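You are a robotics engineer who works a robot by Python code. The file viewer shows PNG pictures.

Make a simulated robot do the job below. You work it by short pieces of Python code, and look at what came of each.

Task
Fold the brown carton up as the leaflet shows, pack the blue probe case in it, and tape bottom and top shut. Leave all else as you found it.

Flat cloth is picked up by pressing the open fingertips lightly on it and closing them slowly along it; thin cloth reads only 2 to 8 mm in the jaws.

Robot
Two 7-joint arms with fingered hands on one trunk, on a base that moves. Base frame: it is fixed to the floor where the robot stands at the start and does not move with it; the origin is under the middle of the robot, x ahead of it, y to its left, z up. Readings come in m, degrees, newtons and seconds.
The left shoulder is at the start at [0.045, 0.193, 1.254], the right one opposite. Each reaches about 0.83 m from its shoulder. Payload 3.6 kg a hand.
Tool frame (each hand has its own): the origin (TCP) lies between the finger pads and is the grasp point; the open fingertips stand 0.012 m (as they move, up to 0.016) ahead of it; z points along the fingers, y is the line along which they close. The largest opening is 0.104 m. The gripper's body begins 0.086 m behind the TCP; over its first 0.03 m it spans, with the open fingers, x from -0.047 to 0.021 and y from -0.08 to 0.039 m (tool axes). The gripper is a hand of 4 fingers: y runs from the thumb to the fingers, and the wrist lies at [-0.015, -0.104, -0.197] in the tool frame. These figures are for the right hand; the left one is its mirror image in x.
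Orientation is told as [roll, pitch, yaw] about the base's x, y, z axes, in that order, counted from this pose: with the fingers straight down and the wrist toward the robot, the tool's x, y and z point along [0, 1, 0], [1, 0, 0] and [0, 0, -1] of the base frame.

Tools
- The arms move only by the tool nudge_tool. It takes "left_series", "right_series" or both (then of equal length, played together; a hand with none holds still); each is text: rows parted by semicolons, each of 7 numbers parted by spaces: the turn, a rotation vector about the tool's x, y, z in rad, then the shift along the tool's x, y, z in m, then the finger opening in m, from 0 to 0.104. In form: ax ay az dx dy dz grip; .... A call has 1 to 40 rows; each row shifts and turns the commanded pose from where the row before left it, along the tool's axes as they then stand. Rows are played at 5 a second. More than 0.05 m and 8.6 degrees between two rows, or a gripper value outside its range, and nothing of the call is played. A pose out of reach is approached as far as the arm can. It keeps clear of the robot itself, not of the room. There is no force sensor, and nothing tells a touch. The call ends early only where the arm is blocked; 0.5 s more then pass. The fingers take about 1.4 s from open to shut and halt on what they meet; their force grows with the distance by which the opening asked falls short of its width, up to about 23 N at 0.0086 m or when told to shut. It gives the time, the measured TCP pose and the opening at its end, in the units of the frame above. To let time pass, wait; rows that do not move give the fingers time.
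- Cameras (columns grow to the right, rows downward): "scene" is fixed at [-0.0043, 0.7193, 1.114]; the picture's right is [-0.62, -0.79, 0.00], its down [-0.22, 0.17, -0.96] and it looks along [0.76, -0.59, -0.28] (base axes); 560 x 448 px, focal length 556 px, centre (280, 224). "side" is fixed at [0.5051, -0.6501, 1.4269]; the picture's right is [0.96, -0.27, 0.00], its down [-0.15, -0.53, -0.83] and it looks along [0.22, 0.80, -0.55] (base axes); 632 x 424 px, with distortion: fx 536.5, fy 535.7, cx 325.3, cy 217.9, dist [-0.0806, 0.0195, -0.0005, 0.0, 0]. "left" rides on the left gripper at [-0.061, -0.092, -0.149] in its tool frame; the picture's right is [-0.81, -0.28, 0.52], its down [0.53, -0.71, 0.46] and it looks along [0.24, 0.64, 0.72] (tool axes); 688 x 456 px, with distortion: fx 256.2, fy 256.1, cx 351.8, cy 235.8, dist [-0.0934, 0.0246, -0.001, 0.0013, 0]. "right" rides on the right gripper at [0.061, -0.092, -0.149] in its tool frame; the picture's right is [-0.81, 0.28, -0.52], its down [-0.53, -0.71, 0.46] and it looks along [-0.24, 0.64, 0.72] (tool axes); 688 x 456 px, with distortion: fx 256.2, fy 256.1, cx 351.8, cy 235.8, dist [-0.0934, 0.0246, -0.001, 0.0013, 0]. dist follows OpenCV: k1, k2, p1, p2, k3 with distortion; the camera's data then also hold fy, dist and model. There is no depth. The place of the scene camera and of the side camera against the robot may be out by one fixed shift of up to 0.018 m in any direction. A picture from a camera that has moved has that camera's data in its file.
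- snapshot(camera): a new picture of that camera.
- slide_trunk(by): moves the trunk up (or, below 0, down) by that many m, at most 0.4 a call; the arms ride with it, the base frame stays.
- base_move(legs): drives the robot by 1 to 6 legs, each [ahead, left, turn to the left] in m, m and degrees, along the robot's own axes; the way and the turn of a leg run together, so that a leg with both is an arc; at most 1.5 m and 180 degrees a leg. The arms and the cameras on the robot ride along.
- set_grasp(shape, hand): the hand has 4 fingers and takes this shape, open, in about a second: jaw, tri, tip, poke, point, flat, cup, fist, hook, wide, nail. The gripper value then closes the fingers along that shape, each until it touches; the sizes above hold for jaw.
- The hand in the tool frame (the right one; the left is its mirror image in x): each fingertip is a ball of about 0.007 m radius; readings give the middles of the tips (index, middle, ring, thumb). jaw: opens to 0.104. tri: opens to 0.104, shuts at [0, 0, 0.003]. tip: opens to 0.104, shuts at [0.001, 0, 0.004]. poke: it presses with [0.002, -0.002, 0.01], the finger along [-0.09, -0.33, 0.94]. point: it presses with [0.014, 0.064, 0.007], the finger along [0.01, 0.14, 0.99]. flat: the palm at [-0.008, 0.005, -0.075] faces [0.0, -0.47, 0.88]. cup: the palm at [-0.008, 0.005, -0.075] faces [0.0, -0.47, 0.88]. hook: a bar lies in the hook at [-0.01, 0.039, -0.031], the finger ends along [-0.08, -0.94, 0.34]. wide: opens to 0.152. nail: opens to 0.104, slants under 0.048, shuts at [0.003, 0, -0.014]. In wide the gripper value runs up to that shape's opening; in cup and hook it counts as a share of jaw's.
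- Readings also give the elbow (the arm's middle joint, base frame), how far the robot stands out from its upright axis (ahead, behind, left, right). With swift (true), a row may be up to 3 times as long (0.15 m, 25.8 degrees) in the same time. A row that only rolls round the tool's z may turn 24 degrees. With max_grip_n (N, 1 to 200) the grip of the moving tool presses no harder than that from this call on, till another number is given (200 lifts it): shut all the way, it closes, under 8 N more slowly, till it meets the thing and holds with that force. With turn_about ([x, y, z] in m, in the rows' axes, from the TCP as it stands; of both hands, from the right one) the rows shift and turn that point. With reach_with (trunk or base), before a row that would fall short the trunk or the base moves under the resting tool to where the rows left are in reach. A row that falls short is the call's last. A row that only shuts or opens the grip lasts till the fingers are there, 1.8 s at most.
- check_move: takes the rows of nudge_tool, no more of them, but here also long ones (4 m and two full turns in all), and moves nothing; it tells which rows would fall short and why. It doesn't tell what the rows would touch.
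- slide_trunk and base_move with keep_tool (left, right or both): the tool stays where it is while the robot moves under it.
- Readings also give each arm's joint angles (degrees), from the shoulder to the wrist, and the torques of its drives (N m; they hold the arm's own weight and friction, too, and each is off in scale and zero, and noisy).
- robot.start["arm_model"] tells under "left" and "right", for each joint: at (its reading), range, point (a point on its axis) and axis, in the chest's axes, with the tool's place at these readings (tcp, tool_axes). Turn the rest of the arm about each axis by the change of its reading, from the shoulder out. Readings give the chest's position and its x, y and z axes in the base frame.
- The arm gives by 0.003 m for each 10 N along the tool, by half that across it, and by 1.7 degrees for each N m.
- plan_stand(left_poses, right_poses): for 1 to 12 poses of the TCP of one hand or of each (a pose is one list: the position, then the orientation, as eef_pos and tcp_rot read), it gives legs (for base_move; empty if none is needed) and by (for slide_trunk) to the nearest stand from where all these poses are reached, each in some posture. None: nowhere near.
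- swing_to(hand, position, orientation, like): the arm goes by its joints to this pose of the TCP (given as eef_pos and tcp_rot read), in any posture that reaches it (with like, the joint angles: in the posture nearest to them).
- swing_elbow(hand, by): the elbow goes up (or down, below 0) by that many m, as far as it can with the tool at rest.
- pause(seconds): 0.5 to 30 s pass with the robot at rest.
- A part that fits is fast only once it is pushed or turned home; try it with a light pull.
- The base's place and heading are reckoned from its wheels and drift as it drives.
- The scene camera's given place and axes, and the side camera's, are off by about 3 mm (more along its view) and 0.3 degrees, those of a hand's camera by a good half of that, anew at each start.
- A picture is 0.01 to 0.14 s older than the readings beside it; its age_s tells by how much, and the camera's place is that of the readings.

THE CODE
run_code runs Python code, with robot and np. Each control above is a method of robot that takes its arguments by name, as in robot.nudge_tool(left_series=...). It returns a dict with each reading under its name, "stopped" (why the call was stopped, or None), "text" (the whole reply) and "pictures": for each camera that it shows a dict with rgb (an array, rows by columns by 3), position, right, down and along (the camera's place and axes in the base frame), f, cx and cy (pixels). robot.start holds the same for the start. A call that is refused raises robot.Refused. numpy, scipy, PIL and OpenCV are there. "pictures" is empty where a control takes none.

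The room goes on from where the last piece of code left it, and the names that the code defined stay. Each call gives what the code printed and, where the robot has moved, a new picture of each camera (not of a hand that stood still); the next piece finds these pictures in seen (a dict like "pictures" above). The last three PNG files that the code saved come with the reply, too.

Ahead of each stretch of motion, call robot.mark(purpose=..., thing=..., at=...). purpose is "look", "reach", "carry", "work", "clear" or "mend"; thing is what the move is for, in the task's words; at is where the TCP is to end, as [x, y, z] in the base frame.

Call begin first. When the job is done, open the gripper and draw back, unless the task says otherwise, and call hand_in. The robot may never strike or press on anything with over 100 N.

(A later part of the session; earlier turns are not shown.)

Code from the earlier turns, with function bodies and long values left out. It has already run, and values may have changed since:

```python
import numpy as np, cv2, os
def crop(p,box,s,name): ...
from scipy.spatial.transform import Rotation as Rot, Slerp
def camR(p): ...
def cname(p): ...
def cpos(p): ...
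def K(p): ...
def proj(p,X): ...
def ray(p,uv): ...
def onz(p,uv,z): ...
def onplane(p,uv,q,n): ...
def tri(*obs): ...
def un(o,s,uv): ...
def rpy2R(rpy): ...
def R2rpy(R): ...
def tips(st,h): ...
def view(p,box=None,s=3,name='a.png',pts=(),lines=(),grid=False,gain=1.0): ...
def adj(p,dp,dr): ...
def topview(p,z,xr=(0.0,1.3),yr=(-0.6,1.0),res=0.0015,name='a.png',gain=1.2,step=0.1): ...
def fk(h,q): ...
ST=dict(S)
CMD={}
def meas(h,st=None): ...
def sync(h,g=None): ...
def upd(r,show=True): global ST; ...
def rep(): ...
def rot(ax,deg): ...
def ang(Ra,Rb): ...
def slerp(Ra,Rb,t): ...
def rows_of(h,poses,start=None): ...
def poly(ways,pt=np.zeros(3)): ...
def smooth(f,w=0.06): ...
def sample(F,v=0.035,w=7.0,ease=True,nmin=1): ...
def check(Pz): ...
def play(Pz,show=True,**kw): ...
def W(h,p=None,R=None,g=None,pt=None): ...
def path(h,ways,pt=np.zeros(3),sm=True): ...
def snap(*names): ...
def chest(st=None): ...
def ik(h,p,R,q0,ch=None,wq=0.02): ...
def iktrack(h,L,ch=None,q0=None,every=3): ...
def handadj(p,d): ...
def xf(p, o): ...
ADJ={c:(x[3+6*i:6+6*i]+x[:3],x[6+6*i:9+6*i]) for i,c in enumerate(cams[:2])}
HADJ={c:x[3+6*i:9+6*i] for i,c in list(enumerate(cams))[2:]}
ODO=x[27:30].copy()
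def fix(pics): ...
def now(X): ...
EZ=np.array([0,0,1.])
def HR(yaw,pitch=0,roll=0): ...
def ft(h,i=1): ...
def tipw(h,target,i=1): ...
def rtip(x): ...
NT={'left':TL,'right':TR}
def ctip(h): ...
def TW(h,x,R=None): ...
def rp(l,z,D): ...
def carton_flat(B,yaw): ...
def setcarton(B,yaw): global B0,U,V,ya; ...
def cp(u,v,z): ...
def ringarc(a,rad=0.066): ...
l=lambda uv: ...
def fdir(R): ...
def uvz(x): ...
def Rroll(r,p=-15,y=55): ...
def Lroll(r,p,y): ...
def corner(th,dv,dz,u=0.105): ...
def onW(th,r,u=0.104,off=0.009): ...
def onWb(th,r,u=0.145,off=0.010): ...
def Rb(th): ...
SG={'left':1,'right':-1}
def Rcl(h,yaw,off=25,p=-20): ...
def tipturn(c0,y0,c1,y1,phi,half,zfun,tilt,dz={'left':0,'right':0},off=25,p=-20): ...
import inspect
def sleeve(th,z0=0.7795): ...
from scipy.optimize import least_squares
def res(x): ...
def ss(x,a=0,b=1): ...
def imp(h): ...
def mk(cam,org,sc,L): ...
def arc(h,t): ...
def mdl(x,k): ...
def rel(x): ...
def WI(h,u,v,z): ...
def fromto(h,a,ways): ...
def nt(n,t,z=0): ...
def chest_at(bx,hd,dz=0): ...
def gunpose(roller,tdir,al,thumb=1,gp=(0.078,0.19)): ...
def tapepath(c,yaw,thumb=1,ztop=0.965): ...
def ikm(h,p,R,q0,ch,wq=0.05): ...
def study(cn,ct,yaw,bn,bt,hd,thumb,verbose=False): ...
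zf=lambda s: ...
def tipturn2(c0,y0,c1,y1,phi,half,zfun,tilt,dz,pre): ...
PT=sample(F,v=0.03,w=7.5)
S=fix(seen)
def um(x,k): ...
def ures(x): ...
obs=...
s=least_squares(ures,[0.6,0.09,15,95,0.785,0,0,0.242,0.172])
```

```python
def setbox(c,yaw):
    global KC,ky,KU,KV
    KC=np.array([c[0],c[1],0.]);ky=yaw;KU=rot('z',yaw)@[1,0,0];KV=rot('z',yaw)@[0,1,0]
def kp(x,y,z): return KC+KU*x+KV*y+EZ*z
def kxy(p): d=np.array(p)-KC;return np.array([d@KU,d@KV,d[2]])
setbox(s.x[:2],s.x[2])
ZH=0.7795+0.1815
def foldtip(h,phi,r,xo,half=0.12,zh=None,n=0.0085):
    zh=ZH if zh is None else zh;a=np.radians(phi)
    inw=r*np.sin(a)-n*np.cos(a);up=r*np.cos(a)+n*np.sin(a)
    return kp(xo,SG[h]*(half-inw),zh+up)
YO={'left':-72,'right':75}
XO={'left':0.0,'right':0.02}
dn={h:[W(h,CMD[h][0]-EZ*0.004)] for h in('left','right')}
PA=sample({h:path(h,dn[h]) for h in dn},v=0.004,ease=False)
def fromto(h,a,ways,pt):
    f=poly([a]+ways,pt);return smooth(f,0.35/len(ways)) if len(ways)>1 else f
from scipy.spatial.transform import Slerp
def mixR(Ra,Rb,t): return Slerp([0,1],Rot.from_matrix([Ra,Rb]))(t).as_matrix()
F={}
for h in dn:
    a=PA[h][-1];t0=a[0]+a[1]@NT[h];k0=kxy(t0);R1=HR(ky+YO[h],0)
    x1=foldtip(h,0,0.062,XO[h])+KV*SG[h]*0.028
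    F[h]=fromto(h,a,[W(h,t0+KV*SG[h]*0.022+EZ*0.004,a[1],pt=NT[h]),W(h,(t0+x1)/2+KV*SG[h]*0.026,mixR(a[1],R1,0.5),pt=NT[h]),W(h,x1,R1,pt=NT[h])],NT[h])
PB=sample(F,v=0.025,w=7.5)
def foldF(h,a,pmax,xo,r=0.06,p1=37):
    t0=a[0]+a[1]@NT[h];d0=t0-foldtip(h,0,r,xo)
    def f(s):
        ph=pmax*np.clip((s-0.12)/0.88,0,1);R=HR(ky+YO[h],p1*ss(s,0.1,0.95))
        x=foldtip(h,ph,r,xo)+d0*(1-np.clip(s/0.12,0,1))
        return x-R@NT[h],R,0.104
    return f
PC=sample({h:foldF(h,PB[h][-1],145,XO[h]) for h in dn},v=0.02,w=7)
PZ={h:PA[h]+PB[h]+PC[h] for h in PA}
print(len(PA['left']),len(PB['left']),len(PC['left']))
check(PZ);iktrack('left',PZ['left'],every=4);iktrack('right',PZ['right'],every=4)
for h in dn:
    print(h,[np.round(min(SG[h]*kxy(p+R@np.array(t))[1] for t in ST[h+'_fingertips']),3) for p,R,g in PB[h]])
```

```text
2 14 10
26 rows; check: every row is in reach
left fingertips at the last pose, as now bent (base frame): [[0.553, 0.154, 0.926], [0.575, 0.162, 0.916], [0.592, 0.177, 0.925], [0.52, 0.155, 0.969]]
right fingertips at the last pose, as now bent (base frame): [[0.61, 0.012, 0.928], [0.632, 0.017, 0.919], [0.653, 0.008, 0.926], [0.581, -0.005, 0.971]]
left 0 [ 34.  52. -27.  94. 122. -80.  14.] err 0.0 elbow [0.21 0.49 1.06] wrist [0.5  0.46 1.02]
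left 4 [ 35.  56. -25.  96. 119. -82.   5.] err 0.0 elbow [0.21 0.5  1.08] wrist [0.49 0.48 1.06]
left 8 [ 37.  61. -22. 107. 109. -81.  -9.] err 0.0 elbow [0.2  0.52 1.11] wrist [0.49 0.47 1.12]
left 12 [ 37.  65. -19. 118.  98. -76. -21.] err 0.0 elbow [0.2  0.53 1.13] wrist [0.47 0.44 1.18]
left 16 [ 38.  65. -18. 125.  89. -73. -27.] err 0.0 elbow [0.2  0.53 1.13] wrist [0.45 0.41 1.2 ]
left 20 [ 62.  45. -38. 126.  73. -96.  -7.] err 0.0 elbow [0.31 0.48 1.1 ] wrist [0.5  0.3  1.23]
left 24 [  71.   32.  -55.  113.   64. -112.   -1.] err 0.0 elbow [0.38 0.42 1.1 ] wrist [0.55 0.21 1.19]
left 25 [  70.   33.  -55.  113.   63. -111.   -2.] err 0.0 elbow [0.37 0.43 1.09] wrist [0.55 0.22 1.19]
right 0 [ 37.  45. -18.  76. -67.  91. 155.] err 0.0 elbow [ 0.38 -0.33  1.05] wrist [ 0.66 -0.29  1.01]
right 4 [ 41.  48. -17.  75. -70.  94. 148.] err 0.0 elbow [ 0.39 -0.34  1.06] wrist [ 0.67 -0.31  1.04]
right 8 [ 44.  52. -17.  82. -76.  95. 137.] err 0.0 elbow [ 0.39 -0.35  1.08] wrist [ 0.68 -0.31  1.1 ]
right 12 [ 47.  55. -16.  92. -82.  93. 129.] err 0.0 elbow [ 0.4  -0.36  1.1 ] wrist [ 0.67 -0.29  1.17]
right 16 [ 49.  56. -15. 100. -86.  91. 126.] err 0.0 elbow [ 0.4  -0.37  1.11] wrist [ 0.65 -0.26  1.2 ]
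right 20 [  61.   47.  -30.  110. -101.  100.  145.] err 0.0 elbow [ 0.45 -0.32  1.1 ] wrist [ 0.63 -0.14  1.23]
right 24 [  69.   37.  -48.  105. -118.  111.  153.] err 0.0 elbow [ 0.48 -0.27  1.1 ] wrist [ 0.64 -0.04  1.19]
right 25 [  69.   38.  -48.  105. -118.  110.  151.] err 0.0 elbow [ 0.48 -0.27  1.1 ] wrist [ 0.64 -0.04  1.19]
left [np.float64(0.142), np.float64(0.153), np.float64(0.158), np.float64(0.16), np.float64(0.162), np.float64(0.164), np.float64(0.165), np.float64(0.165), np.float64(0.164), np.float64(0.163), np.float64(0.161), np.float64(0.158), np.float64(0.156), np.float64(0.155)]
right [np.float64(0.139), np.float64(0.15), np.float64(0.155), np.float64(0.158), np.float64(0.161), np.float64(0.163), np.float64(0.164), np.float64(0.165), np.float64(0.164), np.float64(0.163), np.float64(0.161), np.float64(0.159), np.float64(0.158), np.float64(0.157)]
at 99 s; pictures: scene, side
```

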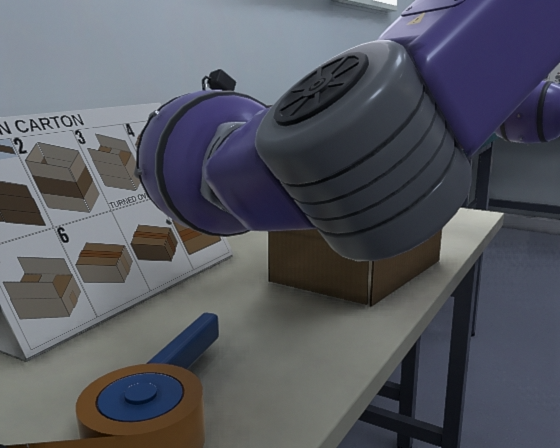

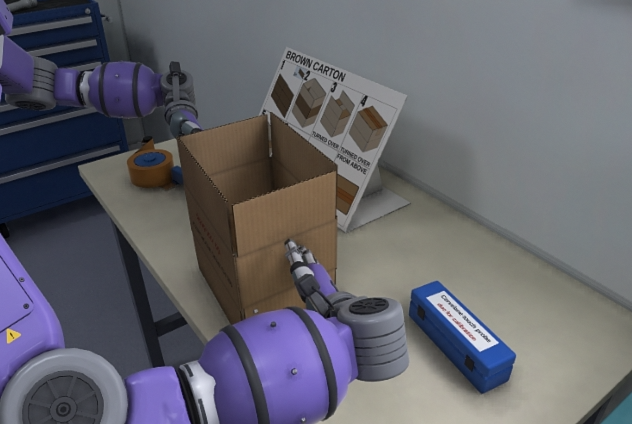

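```python
robot.mark(purpose='carry',thing='brown carton',at=[float(x) for x in PA['left'][-1][0]])
r=play(PA,show=False)
robot.mark(purpose='reach',thing='short bottom flaps of the carton',at=[float(x) for x in PB['left'][-1][0]])
r=play(PB)
S=snap()
view(S['side'],(150,90,390,350),4,'a.png',gain=1.3)
view(S['scene'],(200,60,500,330),4,'b.png',gain=1.5)
```

```text
t 103.5
left [0.4921 0.3229 1.005 ] [  0.2   0.  -57.8] err mm [1.  0.4 0.7] deg [ 0.1 -0.2  0. ] gap 0.0 q [36.9, 67.5, -16.9, 125.0, 90.7, -71.1, -29.1]
right [ 0.6388 -0.1641  1.0062] [ 0.   0.  89.2] err mm [-1.3  1.1  1.9] deg [0. 0. 0.] gap 0.0958 q [48.5, 56.5, -15.0, 99.0, -85.2, 91.4, 124.2]
at 103 s; pictures: scene, right, left, side, a.png, b.png
```

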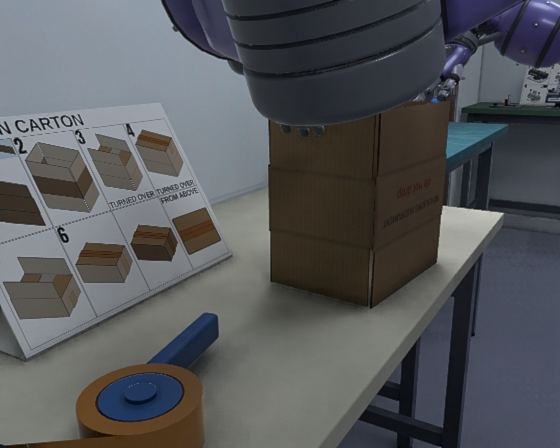

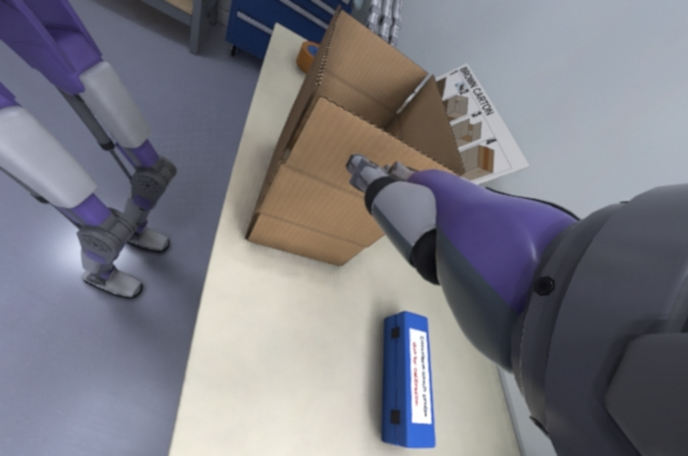

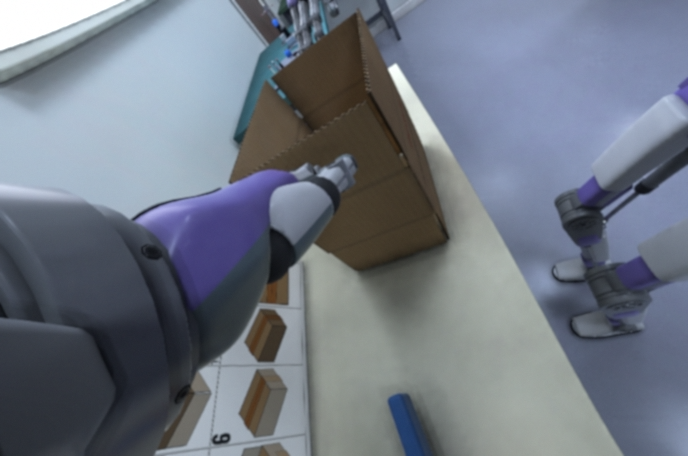

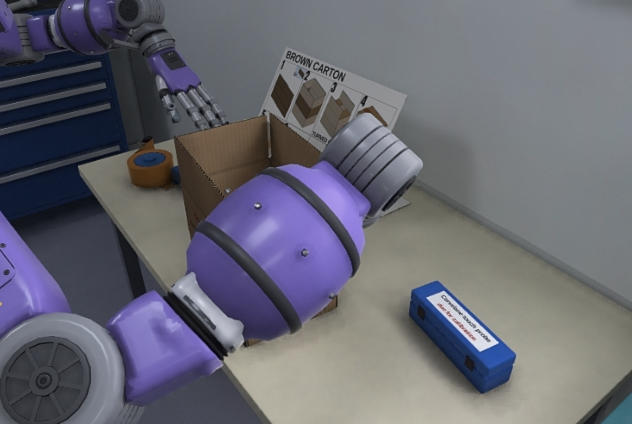

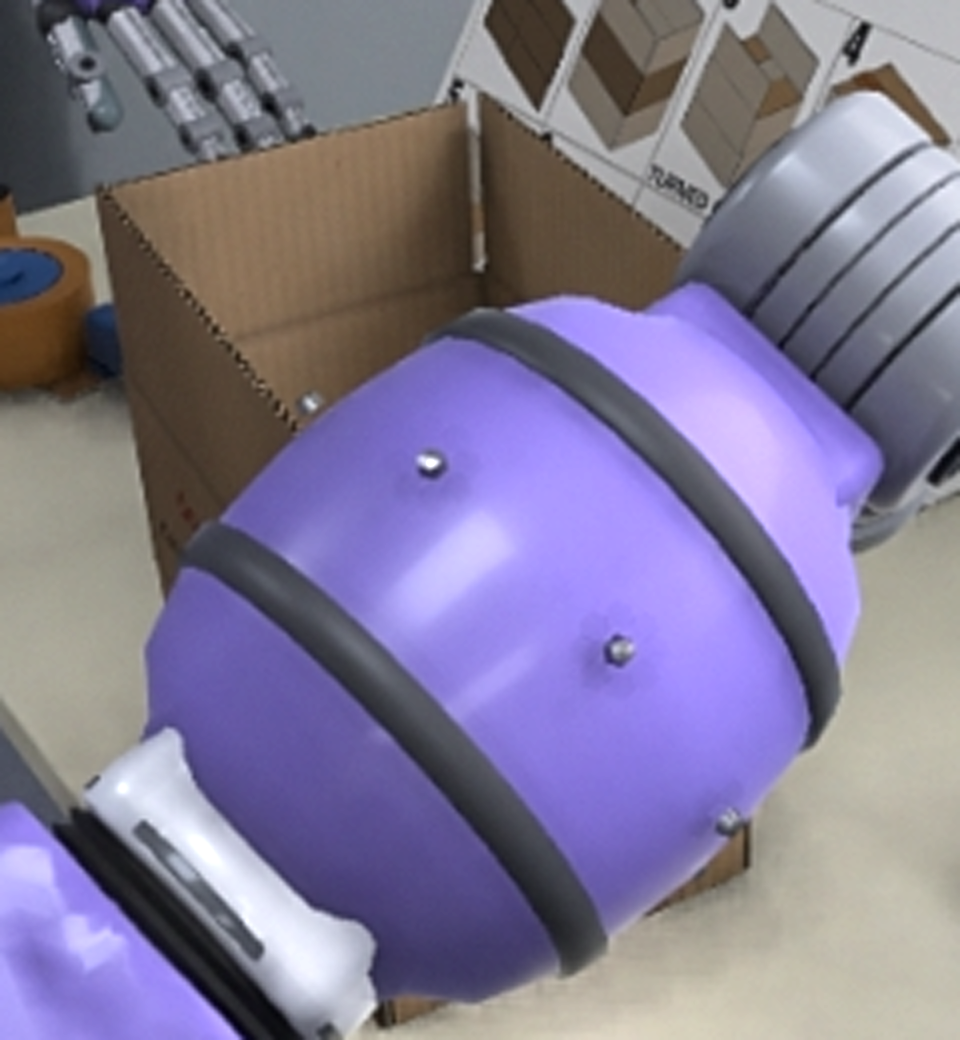

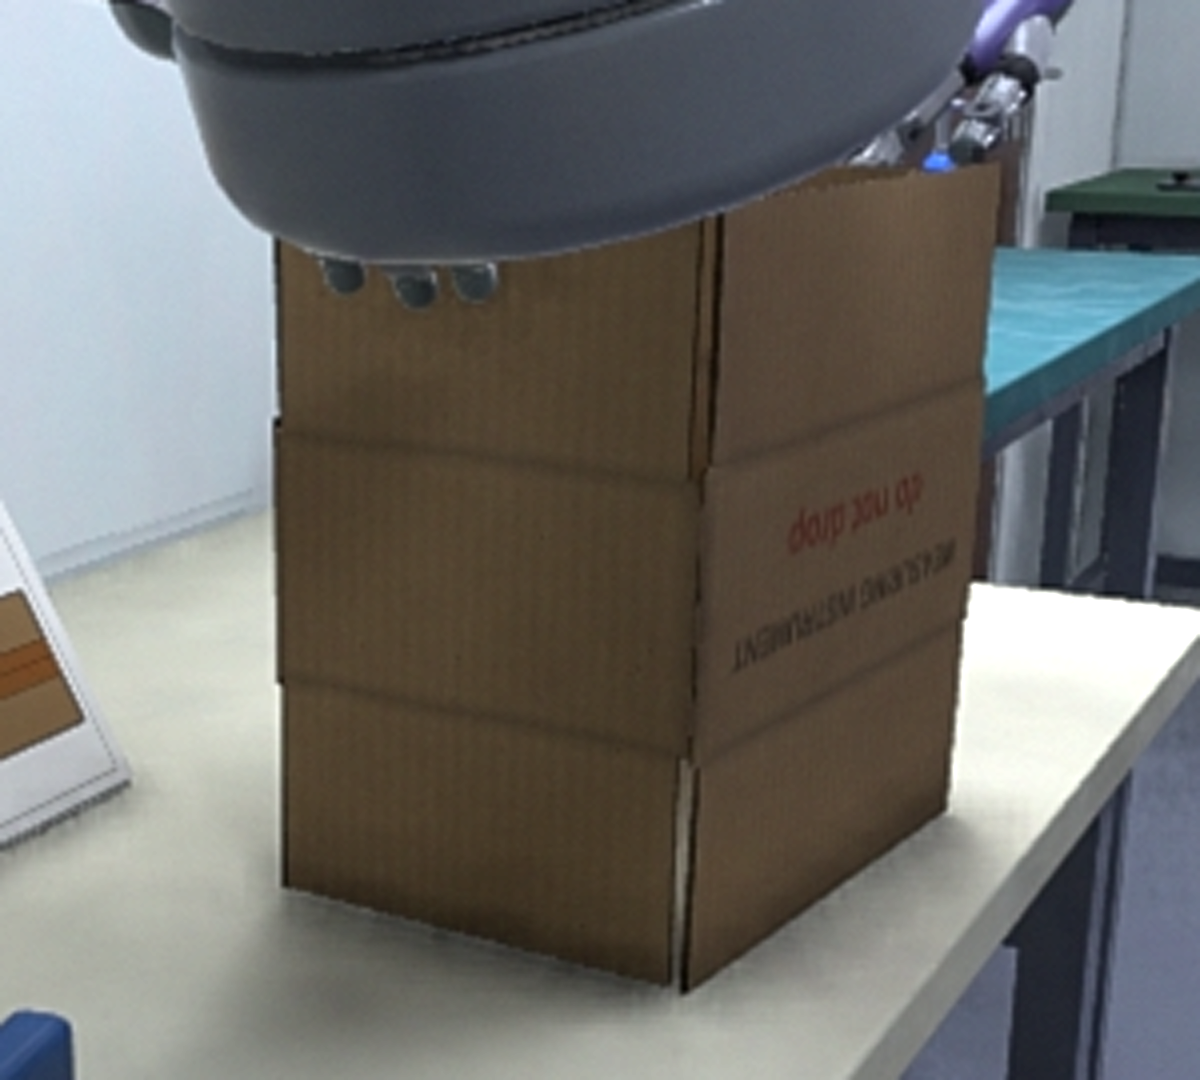

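```python
obs=mk('side',(150,90),4,[((480,268),(0,1,0.185)),((98,190),(0,0,0.27)),((473,95),(0,1,0.27)),((750,865),(1,1,0)),((380,1023),(1,0,0))])+\
mk('scene',(200,60),4,[((283,886),(0,1,0)),((680,992),(0,0,0)),((947,810),(1,0,0)),((273,418),(0,1,0.185)),((703,468),(0,0,0.185)),((986,375),(1,0,0.185)),((275,683),(0,1,0.085)),((690,760),(0,0,0.085)),((1001,160),(1,0,0.27))])+\
[(S['left'],(449,239),(0,0,0)),(S['left'],(358,271),(0,1,0)),(S['right'],(247,239),(1,0,0)),(S['right'],(340,266),(1,1,0))]
s=least_squares(ures,[0.6,0.09,15,95,0.785,0,0,0.242,0.172]);print(s.x,np.round(ures(s.x)[:-2].reshape(-1,2),1))
def upl(x):
    Ls=[[um(x,(a,b,z)) for a,b in((0,0),(1,0),(1,1),(0,1),(0,0))] for z in(0,0.085,0.185,0.27)]
    return Ls+[[um(x,(a,b,0)),um(x,(a,b,0.27))] for a in(0,1) for b in(0,1)]
view(S['left'],(200,0,500,300),3,'a.png',lines=upl(s.x),pts=list(tips(ST,'left')))
view(S['right'],(200,0,500,300),3,'b.png',lines=upl(s.x),pts=list(tips(ST,'right')))
```

```text
[ 0.5936  0.0896 14.9145 92.8726  0.7835 -0.5138 -0.1692  0.2377  0.1712] [[ 1.2 -1.3]
 [ 0.3 -2.2]
 [ 0.1 -1.3]
 [-0.8  0.7]
 [ 1.2  1.6]
 [ 0.3  0.4]
 [ 0.4 -0.1]
 [ 0.1 -2. ]
 [ 1.4  1. ]
 [ 0.3  1.4]
 [-1.2  0.3]
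 [ 1.7 -0.6]
 [ 0.4  0.6]
 [-0.8  1. ]
 [ 0.   1.5]
 [-2.   0.7]
 [-2.2 -0. ]
 [ 1.3 -1.5]]
at 103 s; pictures: a.png, b.png
```

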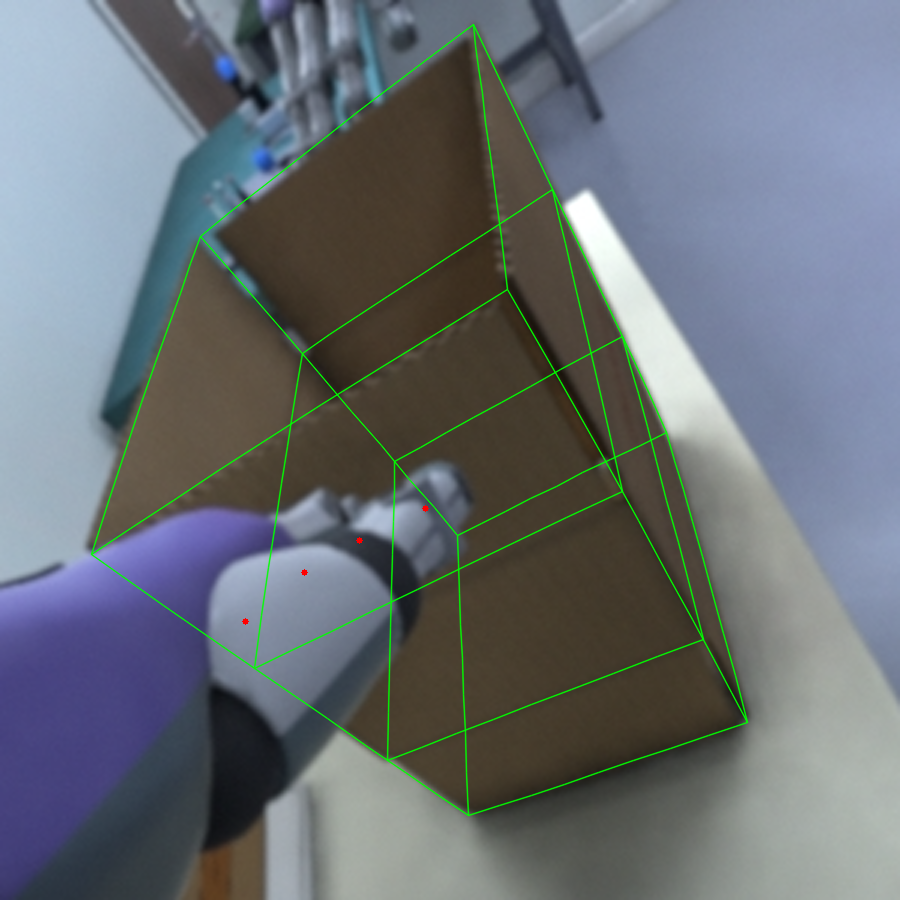

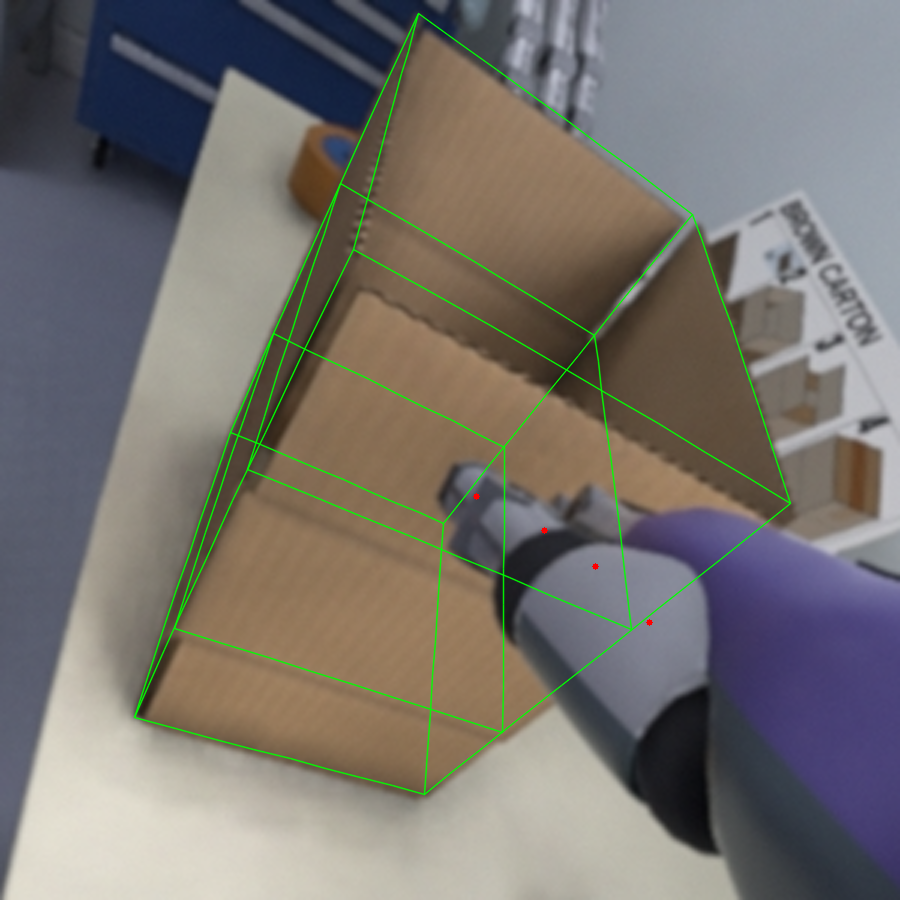

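```python
setbox(s.x[:2],s.x[2]);ZH=0.9615
YO={'left':-73,'right':75};XO={'left':0.008,'right':0.008}
FF={h:foldF(h,CMD[h],145,XO[h]) for h in('left','right')}
sa=0.12+0.88*112/145
PC=sample({h:(lambda s,f=FF[h]:f(s*sa)) for h in FF},v=0.018,w=7)
print(ST['left_joint torques'] if 'left_joint torques' in ST else [k for k in ST])
robot.mark(purpose='work',thing='short bottom flaps of the carton',at=[float(x) for x in FF['left'](1)[0]])
r=play(PC)
for h in FF: print(h,np.round([kxy(x) for x in tips(ST,h)],4),ST[h+'_fingertips'])
```

```text
[7.06, 9.2, 6.56, 1.89, 0.36, 0.73, 0.17]
t 105.9
left [0.5244 0.2268 0.99  ] [  0.1  33.5 -58. ] err mm [-0.2 -1.5 -0.3] deg [-0.3 -0.3  0. ] gap 0.0 q [78.3, 34.6, -60.1, 113.6, 70.3, -105.9, 0.8]
right [ 0.6049 -0.0634  0.9942] [-0.4 33.6 89.6] err mm [-1.2  2.1  3.9] deg [ 0.3 -0.3 -0.1] gap 0.0958 q [75.3, 41.4, -53.4, 110.3, -109.0, 106.2, 158.0]
left [[-0.0155  0.0576  0.9571]
 [ 0.0082  0.0545  0.9477]
 [ 0.028   0.0692  0.9563]
 [-0.048   0.0697  0.9985]] [[-0.0119, 0.096, -0.0241], [0.0099, 0.1095, -0.0217], [0.0331, 0.0979, -0.0243], [-0.0393, 0.0556, -0.0471]]
right [[-0.0159 -0.0576  0.9609]
 [ 0.0075 -0.057   0.9519]
 [ 0.0264 -0.0714  0.9583]
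 [-0.0475 -0.0701  1.0012]] [[0.0123, 0.0961, -0.0239], [-0.0101, 0.1066, -0.02], [-0.0321, 0.0957, -0.0202], [0.0393, 0.0567, -0.0464]]
at 106 s; pictures: scene, right, left, side
```

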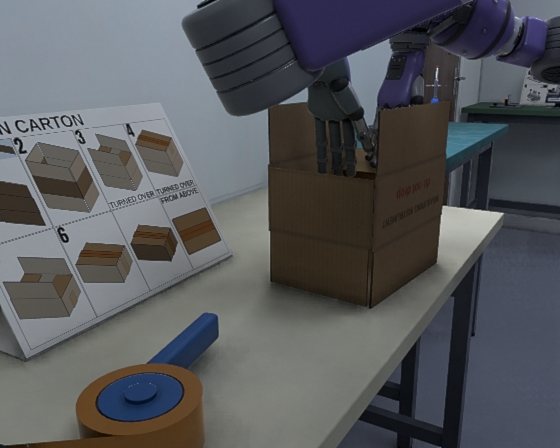

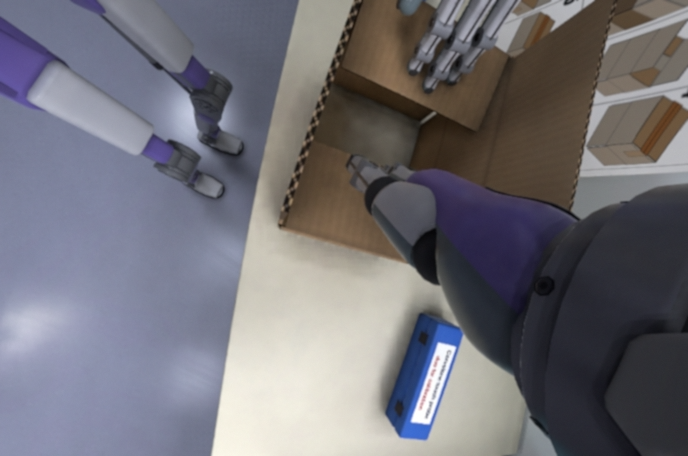

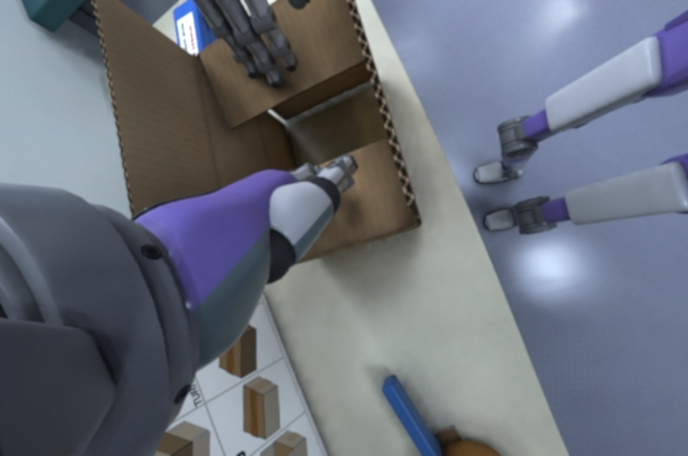

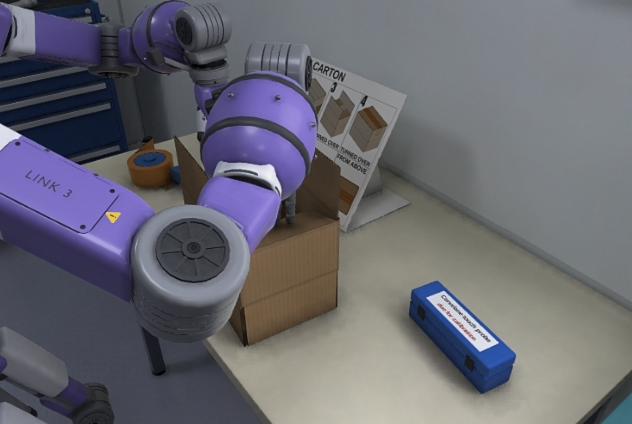

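```python
print(ST['left_joint torques'],ST['right_joint torques'])
def seg(FF,a,b,v=0.012): return sample({h:(lambda s,f=FF[h]:f(a+(b-a)*s)) for h in FF},v=v,w=7,ease=False)
sb=0.12+0.88*128/145
r=play(seg(FF,sa,sb))
print(ST['left_joint torques'],ST['right_joint torques'],ST['left_fingertips'],ST['right_fingertips'])
ez=[(meas(h)[0]-CMD[h][0])[2] for h in FF]
if ez[0]<0.0025 and ez[1]<0.006:
    r=play(seg(FF,sb,1.0))
    print(ST['left_joint torques'],ST['right_joint torques'],ST['left_fingertips'],ST['right_fingertips'])
for h in FF: print(h,np.round([kxy(x) for x in tips(ST,h)],4))
```

```text
[12.02, 0.75, 5.73, 1.62, 0.06, 0.0, 0.09] [11.75, 2.4, 2.89, 3.03, 0.19, -0.1, -0.07]
t 106.8
left [0.5232 0.2309 0.9798] [  0.   36.  -58.2] err mm [-0.9 -1.7  0.6] deg [-0.5 -0.3 -0.1] gap 0.0 q [80.6, 35.0, -65.3, 112.0, 70.9, -103.9, 1.0]
right [ 0.6072 -0.067   0.9834] [-0.7 35.7 89.5] err mm [-0.6  2.5  4.2] deg [ 0.9 -0.6 -0. ] gap 0.0958 q [77.4, 42.1, -58.6, 109.4, -109.4, 104.0, 158.4]
[11.67, 2.27, 6.41, 1.74, 0.01, -0.31, 0.07] [11.59, 2.29, 2.93, 2.34, -0.08, -0.02, -0.06] [[-0.0119, 0.096, -0.0241], [0.0103, 0.1079, -0.0197], [0.0331, 0.0979, -0.0243], [-0.0393, 0.0556, -0.0471]] [[0.0123, 0.0961, -0.0239], [-0.0104, 0.1124, -0.027], [-0.0326, 0.0957, -0.0221], [0.0393, 0.0567, -0.0464]]
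t 107.7
left [0.5204 0.2422 0.9656] [  0.2  36.5 -58.4] err mm [-1.  -0.9 -0.2] deg [-0.3 -0.4 -0.4] gap 0.0 q [81.8, 37.6, -69.4, 112.1, 71.2, -100.3, 0.2]
right [ 0.6105 -0.077   0.9681] [-0.5 36.3 89.6] err mm [-0.1  2.9  2.3] deg [ 0.7 -0.4 -0. ] gap 0.0958 q [75.9, 43.3, -59.2, 108.5, -110.7, 102.3, 156.4]
[11.69, 2.8, 6.42, 1.28, -0.15, -0.38, 0.1] [12.88, 3.42, 3.05, 1.65, -0.51, 0.9, -0.04] [[-0.0119, 0.096, -0.0241], [0.0109, 0.1049, -0.0188], [0.0322, 0.0986, -0.0252], [-0.0393, 0.0556, -0.0471]] [[0.0123, 0.0961, -0.0239], [-0.0096, 0.107, -0.0203], [-0.0322, 0.0989, -0.0262], [0.0393, 0.0567, -0.0464]]
left [[-0.0167  0.0752  0.9278]
 [ 0.0063  0.0779  0.9183]
 [ 0.0264  0.0852  0.9273]
 [-0.0484  0.0854  0.9703]]
right [[-0.0144 -0.0738  0.9304]
 [ 0.0085 -0.073   0.9212]
 [ 0.0295 -0.0818  0.9309]
 [-0.0456 -0.0845  0.9717]]
at 108 s; pictures: scene, right, left, side
```

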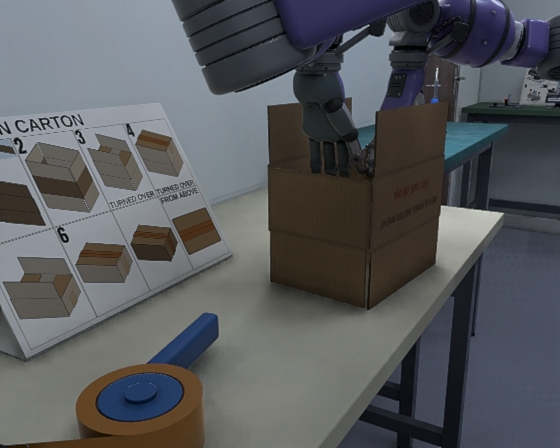

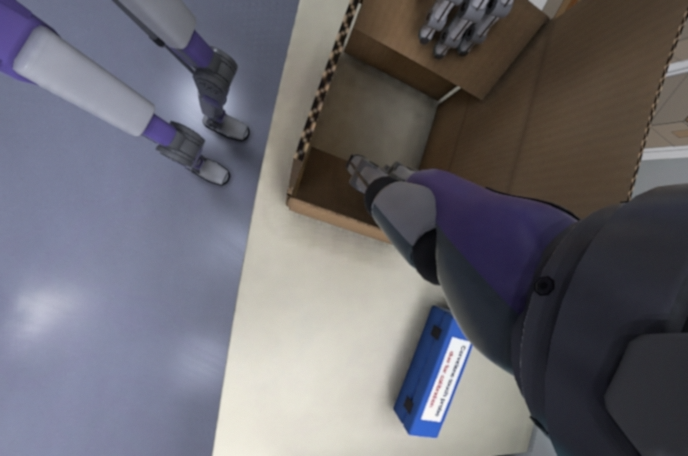

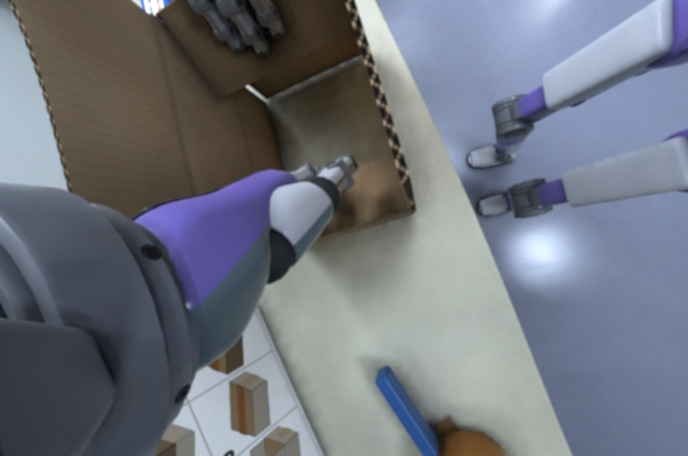

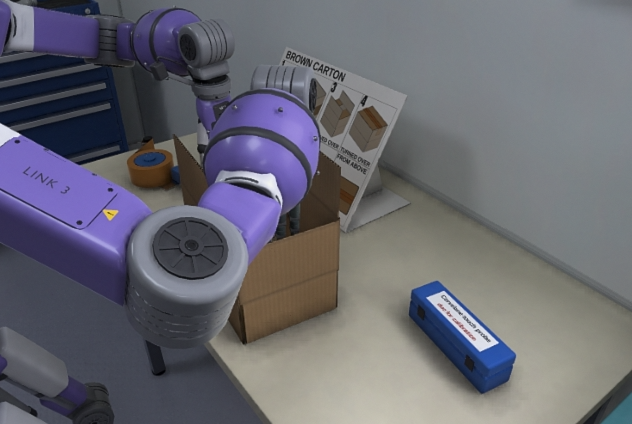

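```python
F={h:path(h,[TW(h,kp(0.008,SG[h]*0.068,0.965),HR(ky+YO[h],33)),TW(h,kp(0.008,SG[h]*0.075,1.015),HR(ky+YO[h],24))],pt=NT[h]) for h in FF}
PZ=sample(F,v=0.022)
robot.mark(purpose='clear',thing='short bottom flaps of the carton',at=[float(x) for x in PZ['left'][-1][0]])
r=play(PZ)
S=snap()
view(S['scene'],(200,60,500,330),4,'a.png',gain=1.5)
```

```text
t 109.2
left [0.5175 0.2463 1.0405] [  0.4  23.9 -57.9] err mm [-0.3 -0.5 -0.4] deg [ 0.1 -0.4  0. ] gap 0.0 q [83.6, 45.7, -57.5, 120.7, 80.9, -97.2, 0.1]
right [ 0.6087 -0.0845  1.0425] [ 0.2 24.1 90.1] err mm [-1.   0.4  1.6] deg [-0.1  0.2  0.1] gap 0.0958 q [78.0, 49.5, -47.7, 111.8, -96.6, 101.6, 154.2]
at 109 s; pictures: scene, right, left, side, a.png
```

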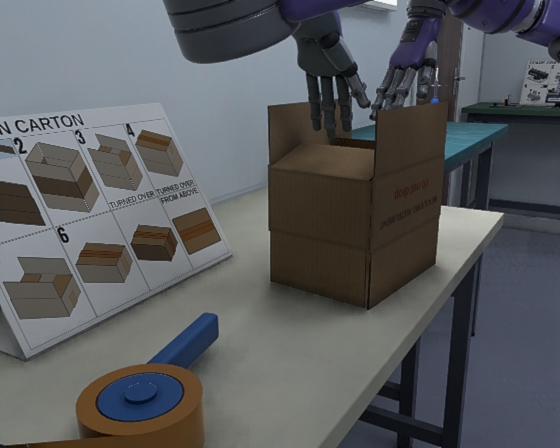

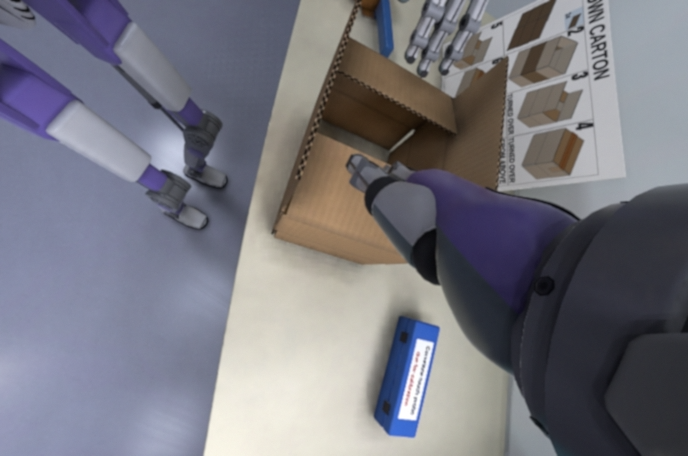

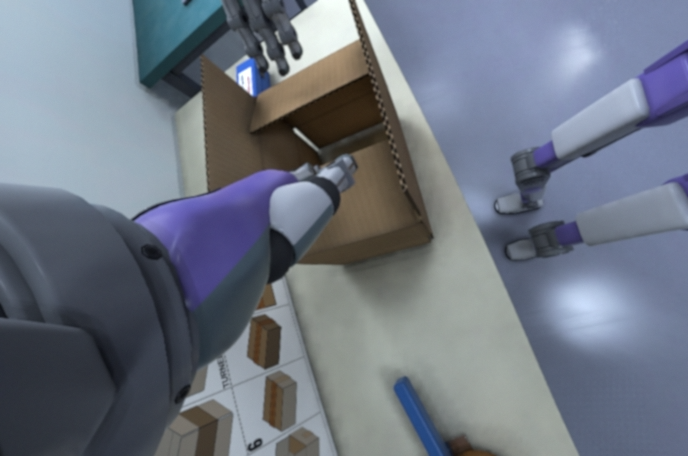

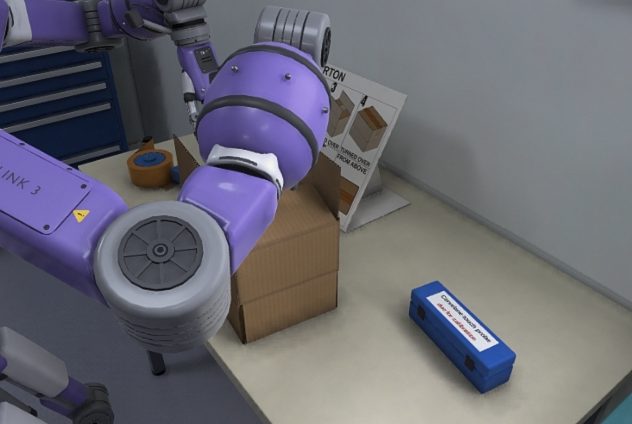

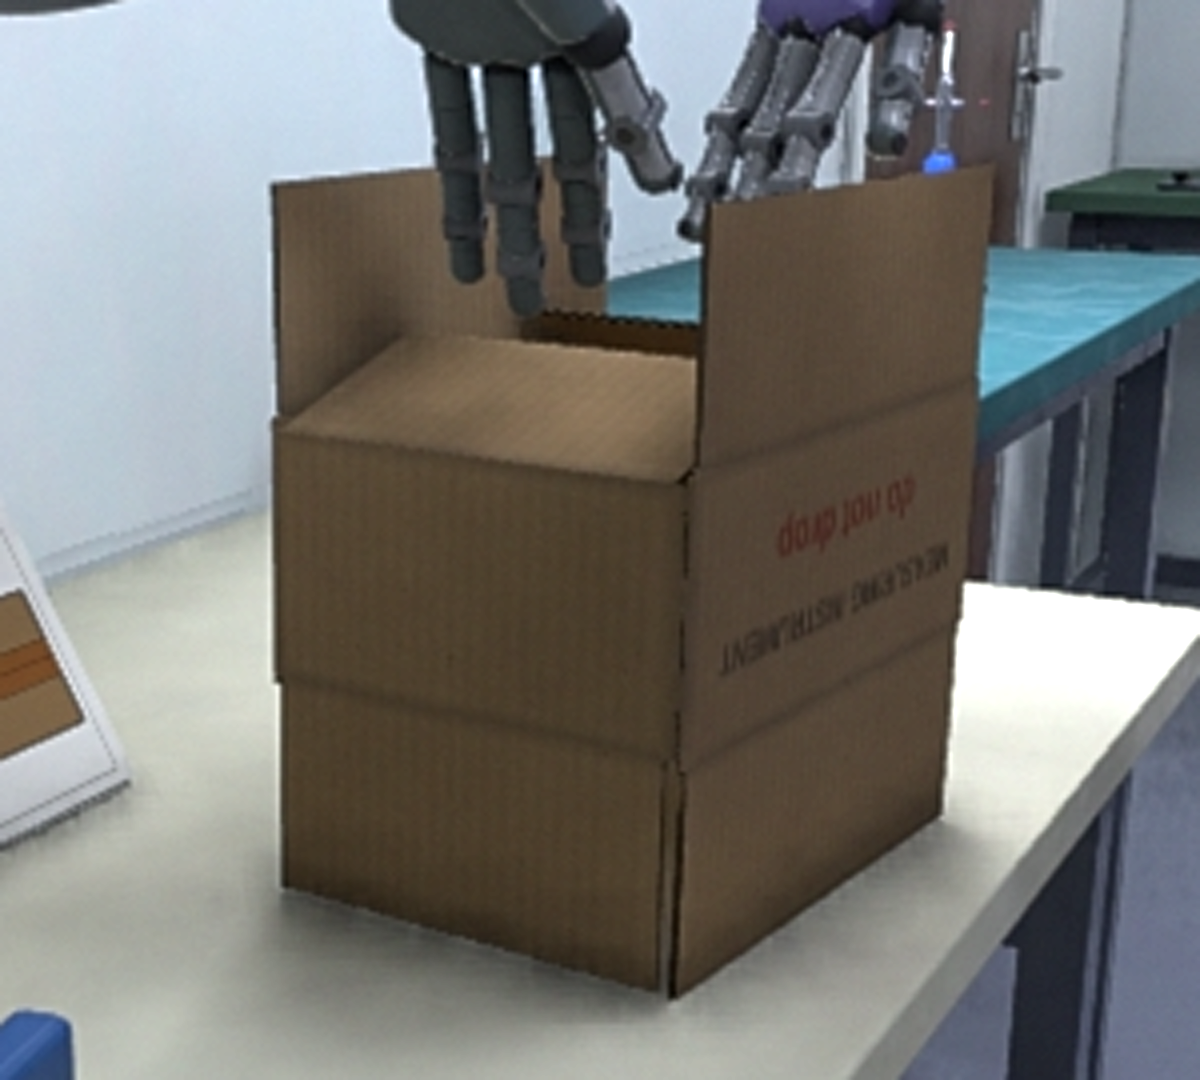

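```python
F={'left':path('left',[TW('left',kp(0.008,0.085,1.055),HR(ky-70,18)),TW('left',kp(-0.02,0.10,1.085),HR(ky-55,5))],pt=NT['left']),
   'right':path('right',[TW('right',kp(0.008,-0.085,1.055),HR(ky+72,18)),TW('right',kp(0.0,-0.11,1.085),HR(ky+58,3))],pt=NT['right'])}
PZ=sample(F,v=0.03)
robot.mark(purpose='clear',thing='short bottom flaps of the carton',at=[float(x) for x in PZ['left'][-1][0]])
r=play(PZ)
for h in F: print(h,np.round([kxy(x) for x in tips(ST,h)],3))
robot.mark(purpose='reach',thing='long bottom flaps of the carton',at=[0.5,0.2,1.07])
r=upd(robot.base_move(legs=[[0.008,-0.229,24]]),False);print(r['text'][:900])
sync('left');sync('right');rep()
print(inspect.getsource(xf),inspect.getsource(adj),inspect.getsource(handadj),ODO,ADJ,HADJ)
```

```text
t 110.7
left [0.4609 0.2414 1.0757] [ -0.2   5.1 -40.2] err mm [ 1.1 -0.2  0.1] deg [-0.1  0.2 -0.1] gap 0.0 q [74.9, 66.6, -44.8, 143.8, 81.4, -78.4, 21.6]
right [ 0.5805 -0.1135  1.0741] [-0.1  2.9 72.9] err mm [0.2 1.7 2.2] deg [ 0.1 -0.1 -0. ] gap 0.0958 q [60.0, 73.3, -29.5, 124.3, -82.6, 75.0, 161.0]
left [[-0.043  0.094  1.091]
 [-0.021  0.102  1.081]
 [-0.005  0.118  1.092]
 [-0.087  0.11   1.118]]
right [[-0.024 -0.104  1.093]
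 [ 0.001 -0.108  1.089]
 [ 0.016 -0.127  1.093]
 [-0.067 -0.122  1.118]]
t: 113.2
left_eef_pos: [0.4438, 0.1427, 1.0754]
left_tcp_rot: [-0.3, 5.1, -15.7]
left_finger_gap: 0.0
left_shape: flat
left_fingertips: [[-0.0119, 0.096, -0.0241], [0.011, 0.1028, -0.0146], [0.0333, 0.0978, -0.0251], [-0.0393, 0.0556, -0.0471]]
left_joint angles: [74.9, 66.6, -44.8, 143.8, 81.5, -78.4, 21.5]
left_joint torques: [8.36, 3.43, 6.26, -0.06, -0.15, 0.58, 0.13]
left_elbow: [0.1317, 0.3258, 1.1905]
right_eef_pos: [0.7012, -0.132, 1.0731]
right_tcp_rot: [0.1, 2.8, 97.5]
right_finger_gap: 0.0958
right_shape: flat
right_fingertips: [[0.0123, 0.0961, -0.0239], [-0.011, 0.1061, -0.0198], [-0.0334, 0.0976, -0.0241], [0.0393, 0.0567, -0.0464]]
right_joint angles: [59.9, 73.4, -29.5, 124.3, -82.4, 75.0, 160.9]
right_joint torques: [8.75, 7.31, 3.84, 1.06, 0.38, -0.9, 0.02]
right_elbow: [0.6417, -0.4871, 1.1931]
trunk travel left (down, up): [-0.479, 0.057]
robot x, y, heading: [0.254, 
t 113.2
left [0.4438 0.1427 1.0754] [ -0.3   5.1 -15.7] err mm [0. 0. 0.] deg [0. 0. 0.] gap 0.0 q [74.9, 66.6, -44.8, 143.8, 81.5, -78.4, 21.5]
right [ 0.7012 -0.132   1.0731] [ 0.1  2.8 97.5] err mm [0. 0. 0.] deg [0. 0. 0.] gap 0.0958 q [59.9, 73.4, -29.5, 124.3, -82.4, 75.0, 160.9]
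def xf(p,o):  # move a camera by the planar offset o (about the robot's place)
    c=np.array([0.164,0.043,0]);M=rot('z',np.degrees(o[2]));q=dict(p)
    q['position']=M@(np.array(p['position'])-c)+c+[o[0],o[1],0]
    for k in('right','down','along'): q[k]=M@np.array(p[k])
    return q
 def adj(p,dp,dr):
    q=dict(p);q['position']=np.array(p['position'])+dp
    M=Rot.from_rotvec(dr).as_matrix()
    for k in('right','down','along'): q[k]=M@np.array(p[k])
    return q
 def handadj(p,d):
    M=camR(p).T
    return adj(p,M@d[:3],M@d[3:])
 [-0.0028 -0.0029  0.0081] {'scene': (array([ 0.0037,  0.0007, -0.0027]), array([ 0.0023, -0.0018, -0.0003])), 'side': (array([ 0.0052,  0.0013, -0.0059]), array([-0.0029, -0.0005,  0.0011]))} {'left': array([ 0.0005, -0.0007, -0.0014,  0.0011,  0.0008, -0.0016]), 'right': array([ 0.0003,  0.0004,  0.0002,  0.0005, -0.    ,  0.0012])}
at 113 s; pictures: scene, right, left, side
```

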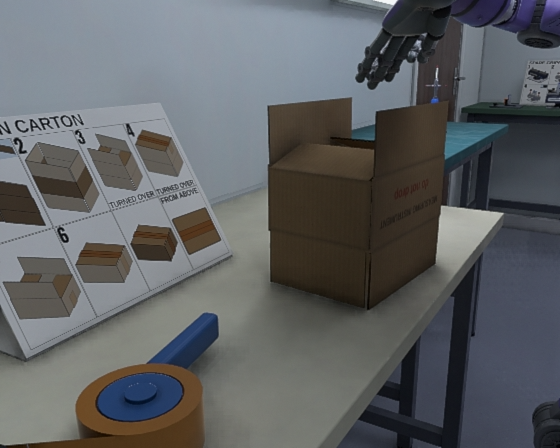

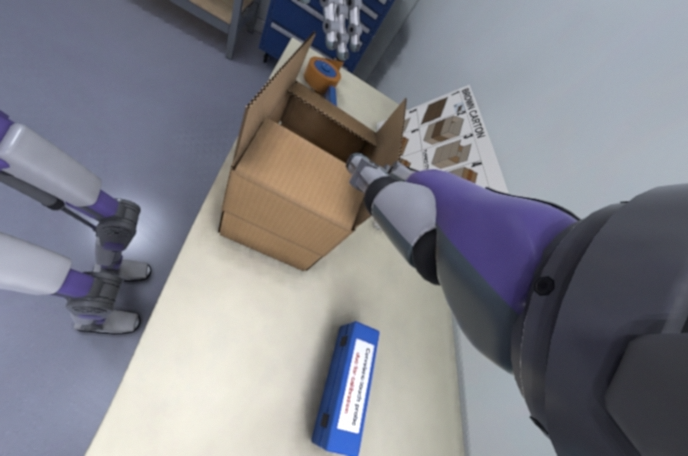

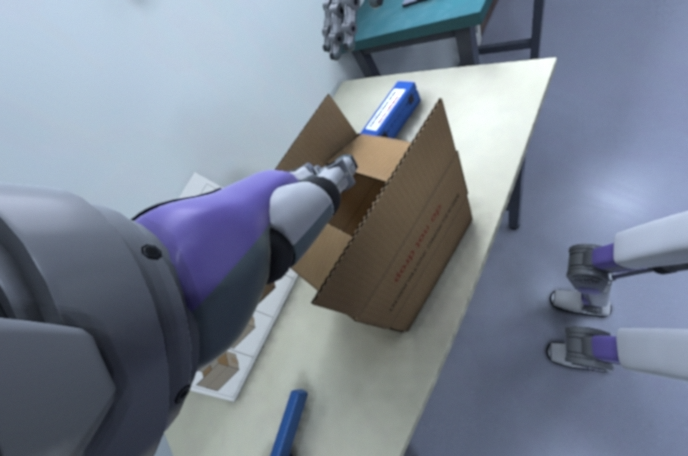

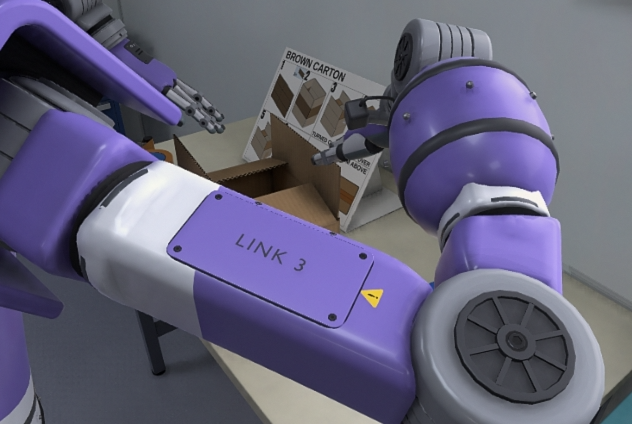

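```python
print(ST['robot x, y, heading'])
RAW={k:seen[k] for k in seen};S=fix(seen)
view(S['left'],(250,40,580,360),3,'a.png',gain=1.2)
view(S['right'],(190,20,450,290),4,'b.png',gain=1.2)
view(S['scene'],(230,20,520,330),3,'c.png',gain=1.4,pts=list(tips(ST,'left'))+list(tips(ST,'right')))
```

```text
[0.254, -0.1579, 34.8]
at 113 s; pictures: a.png, b.png, c.png
```

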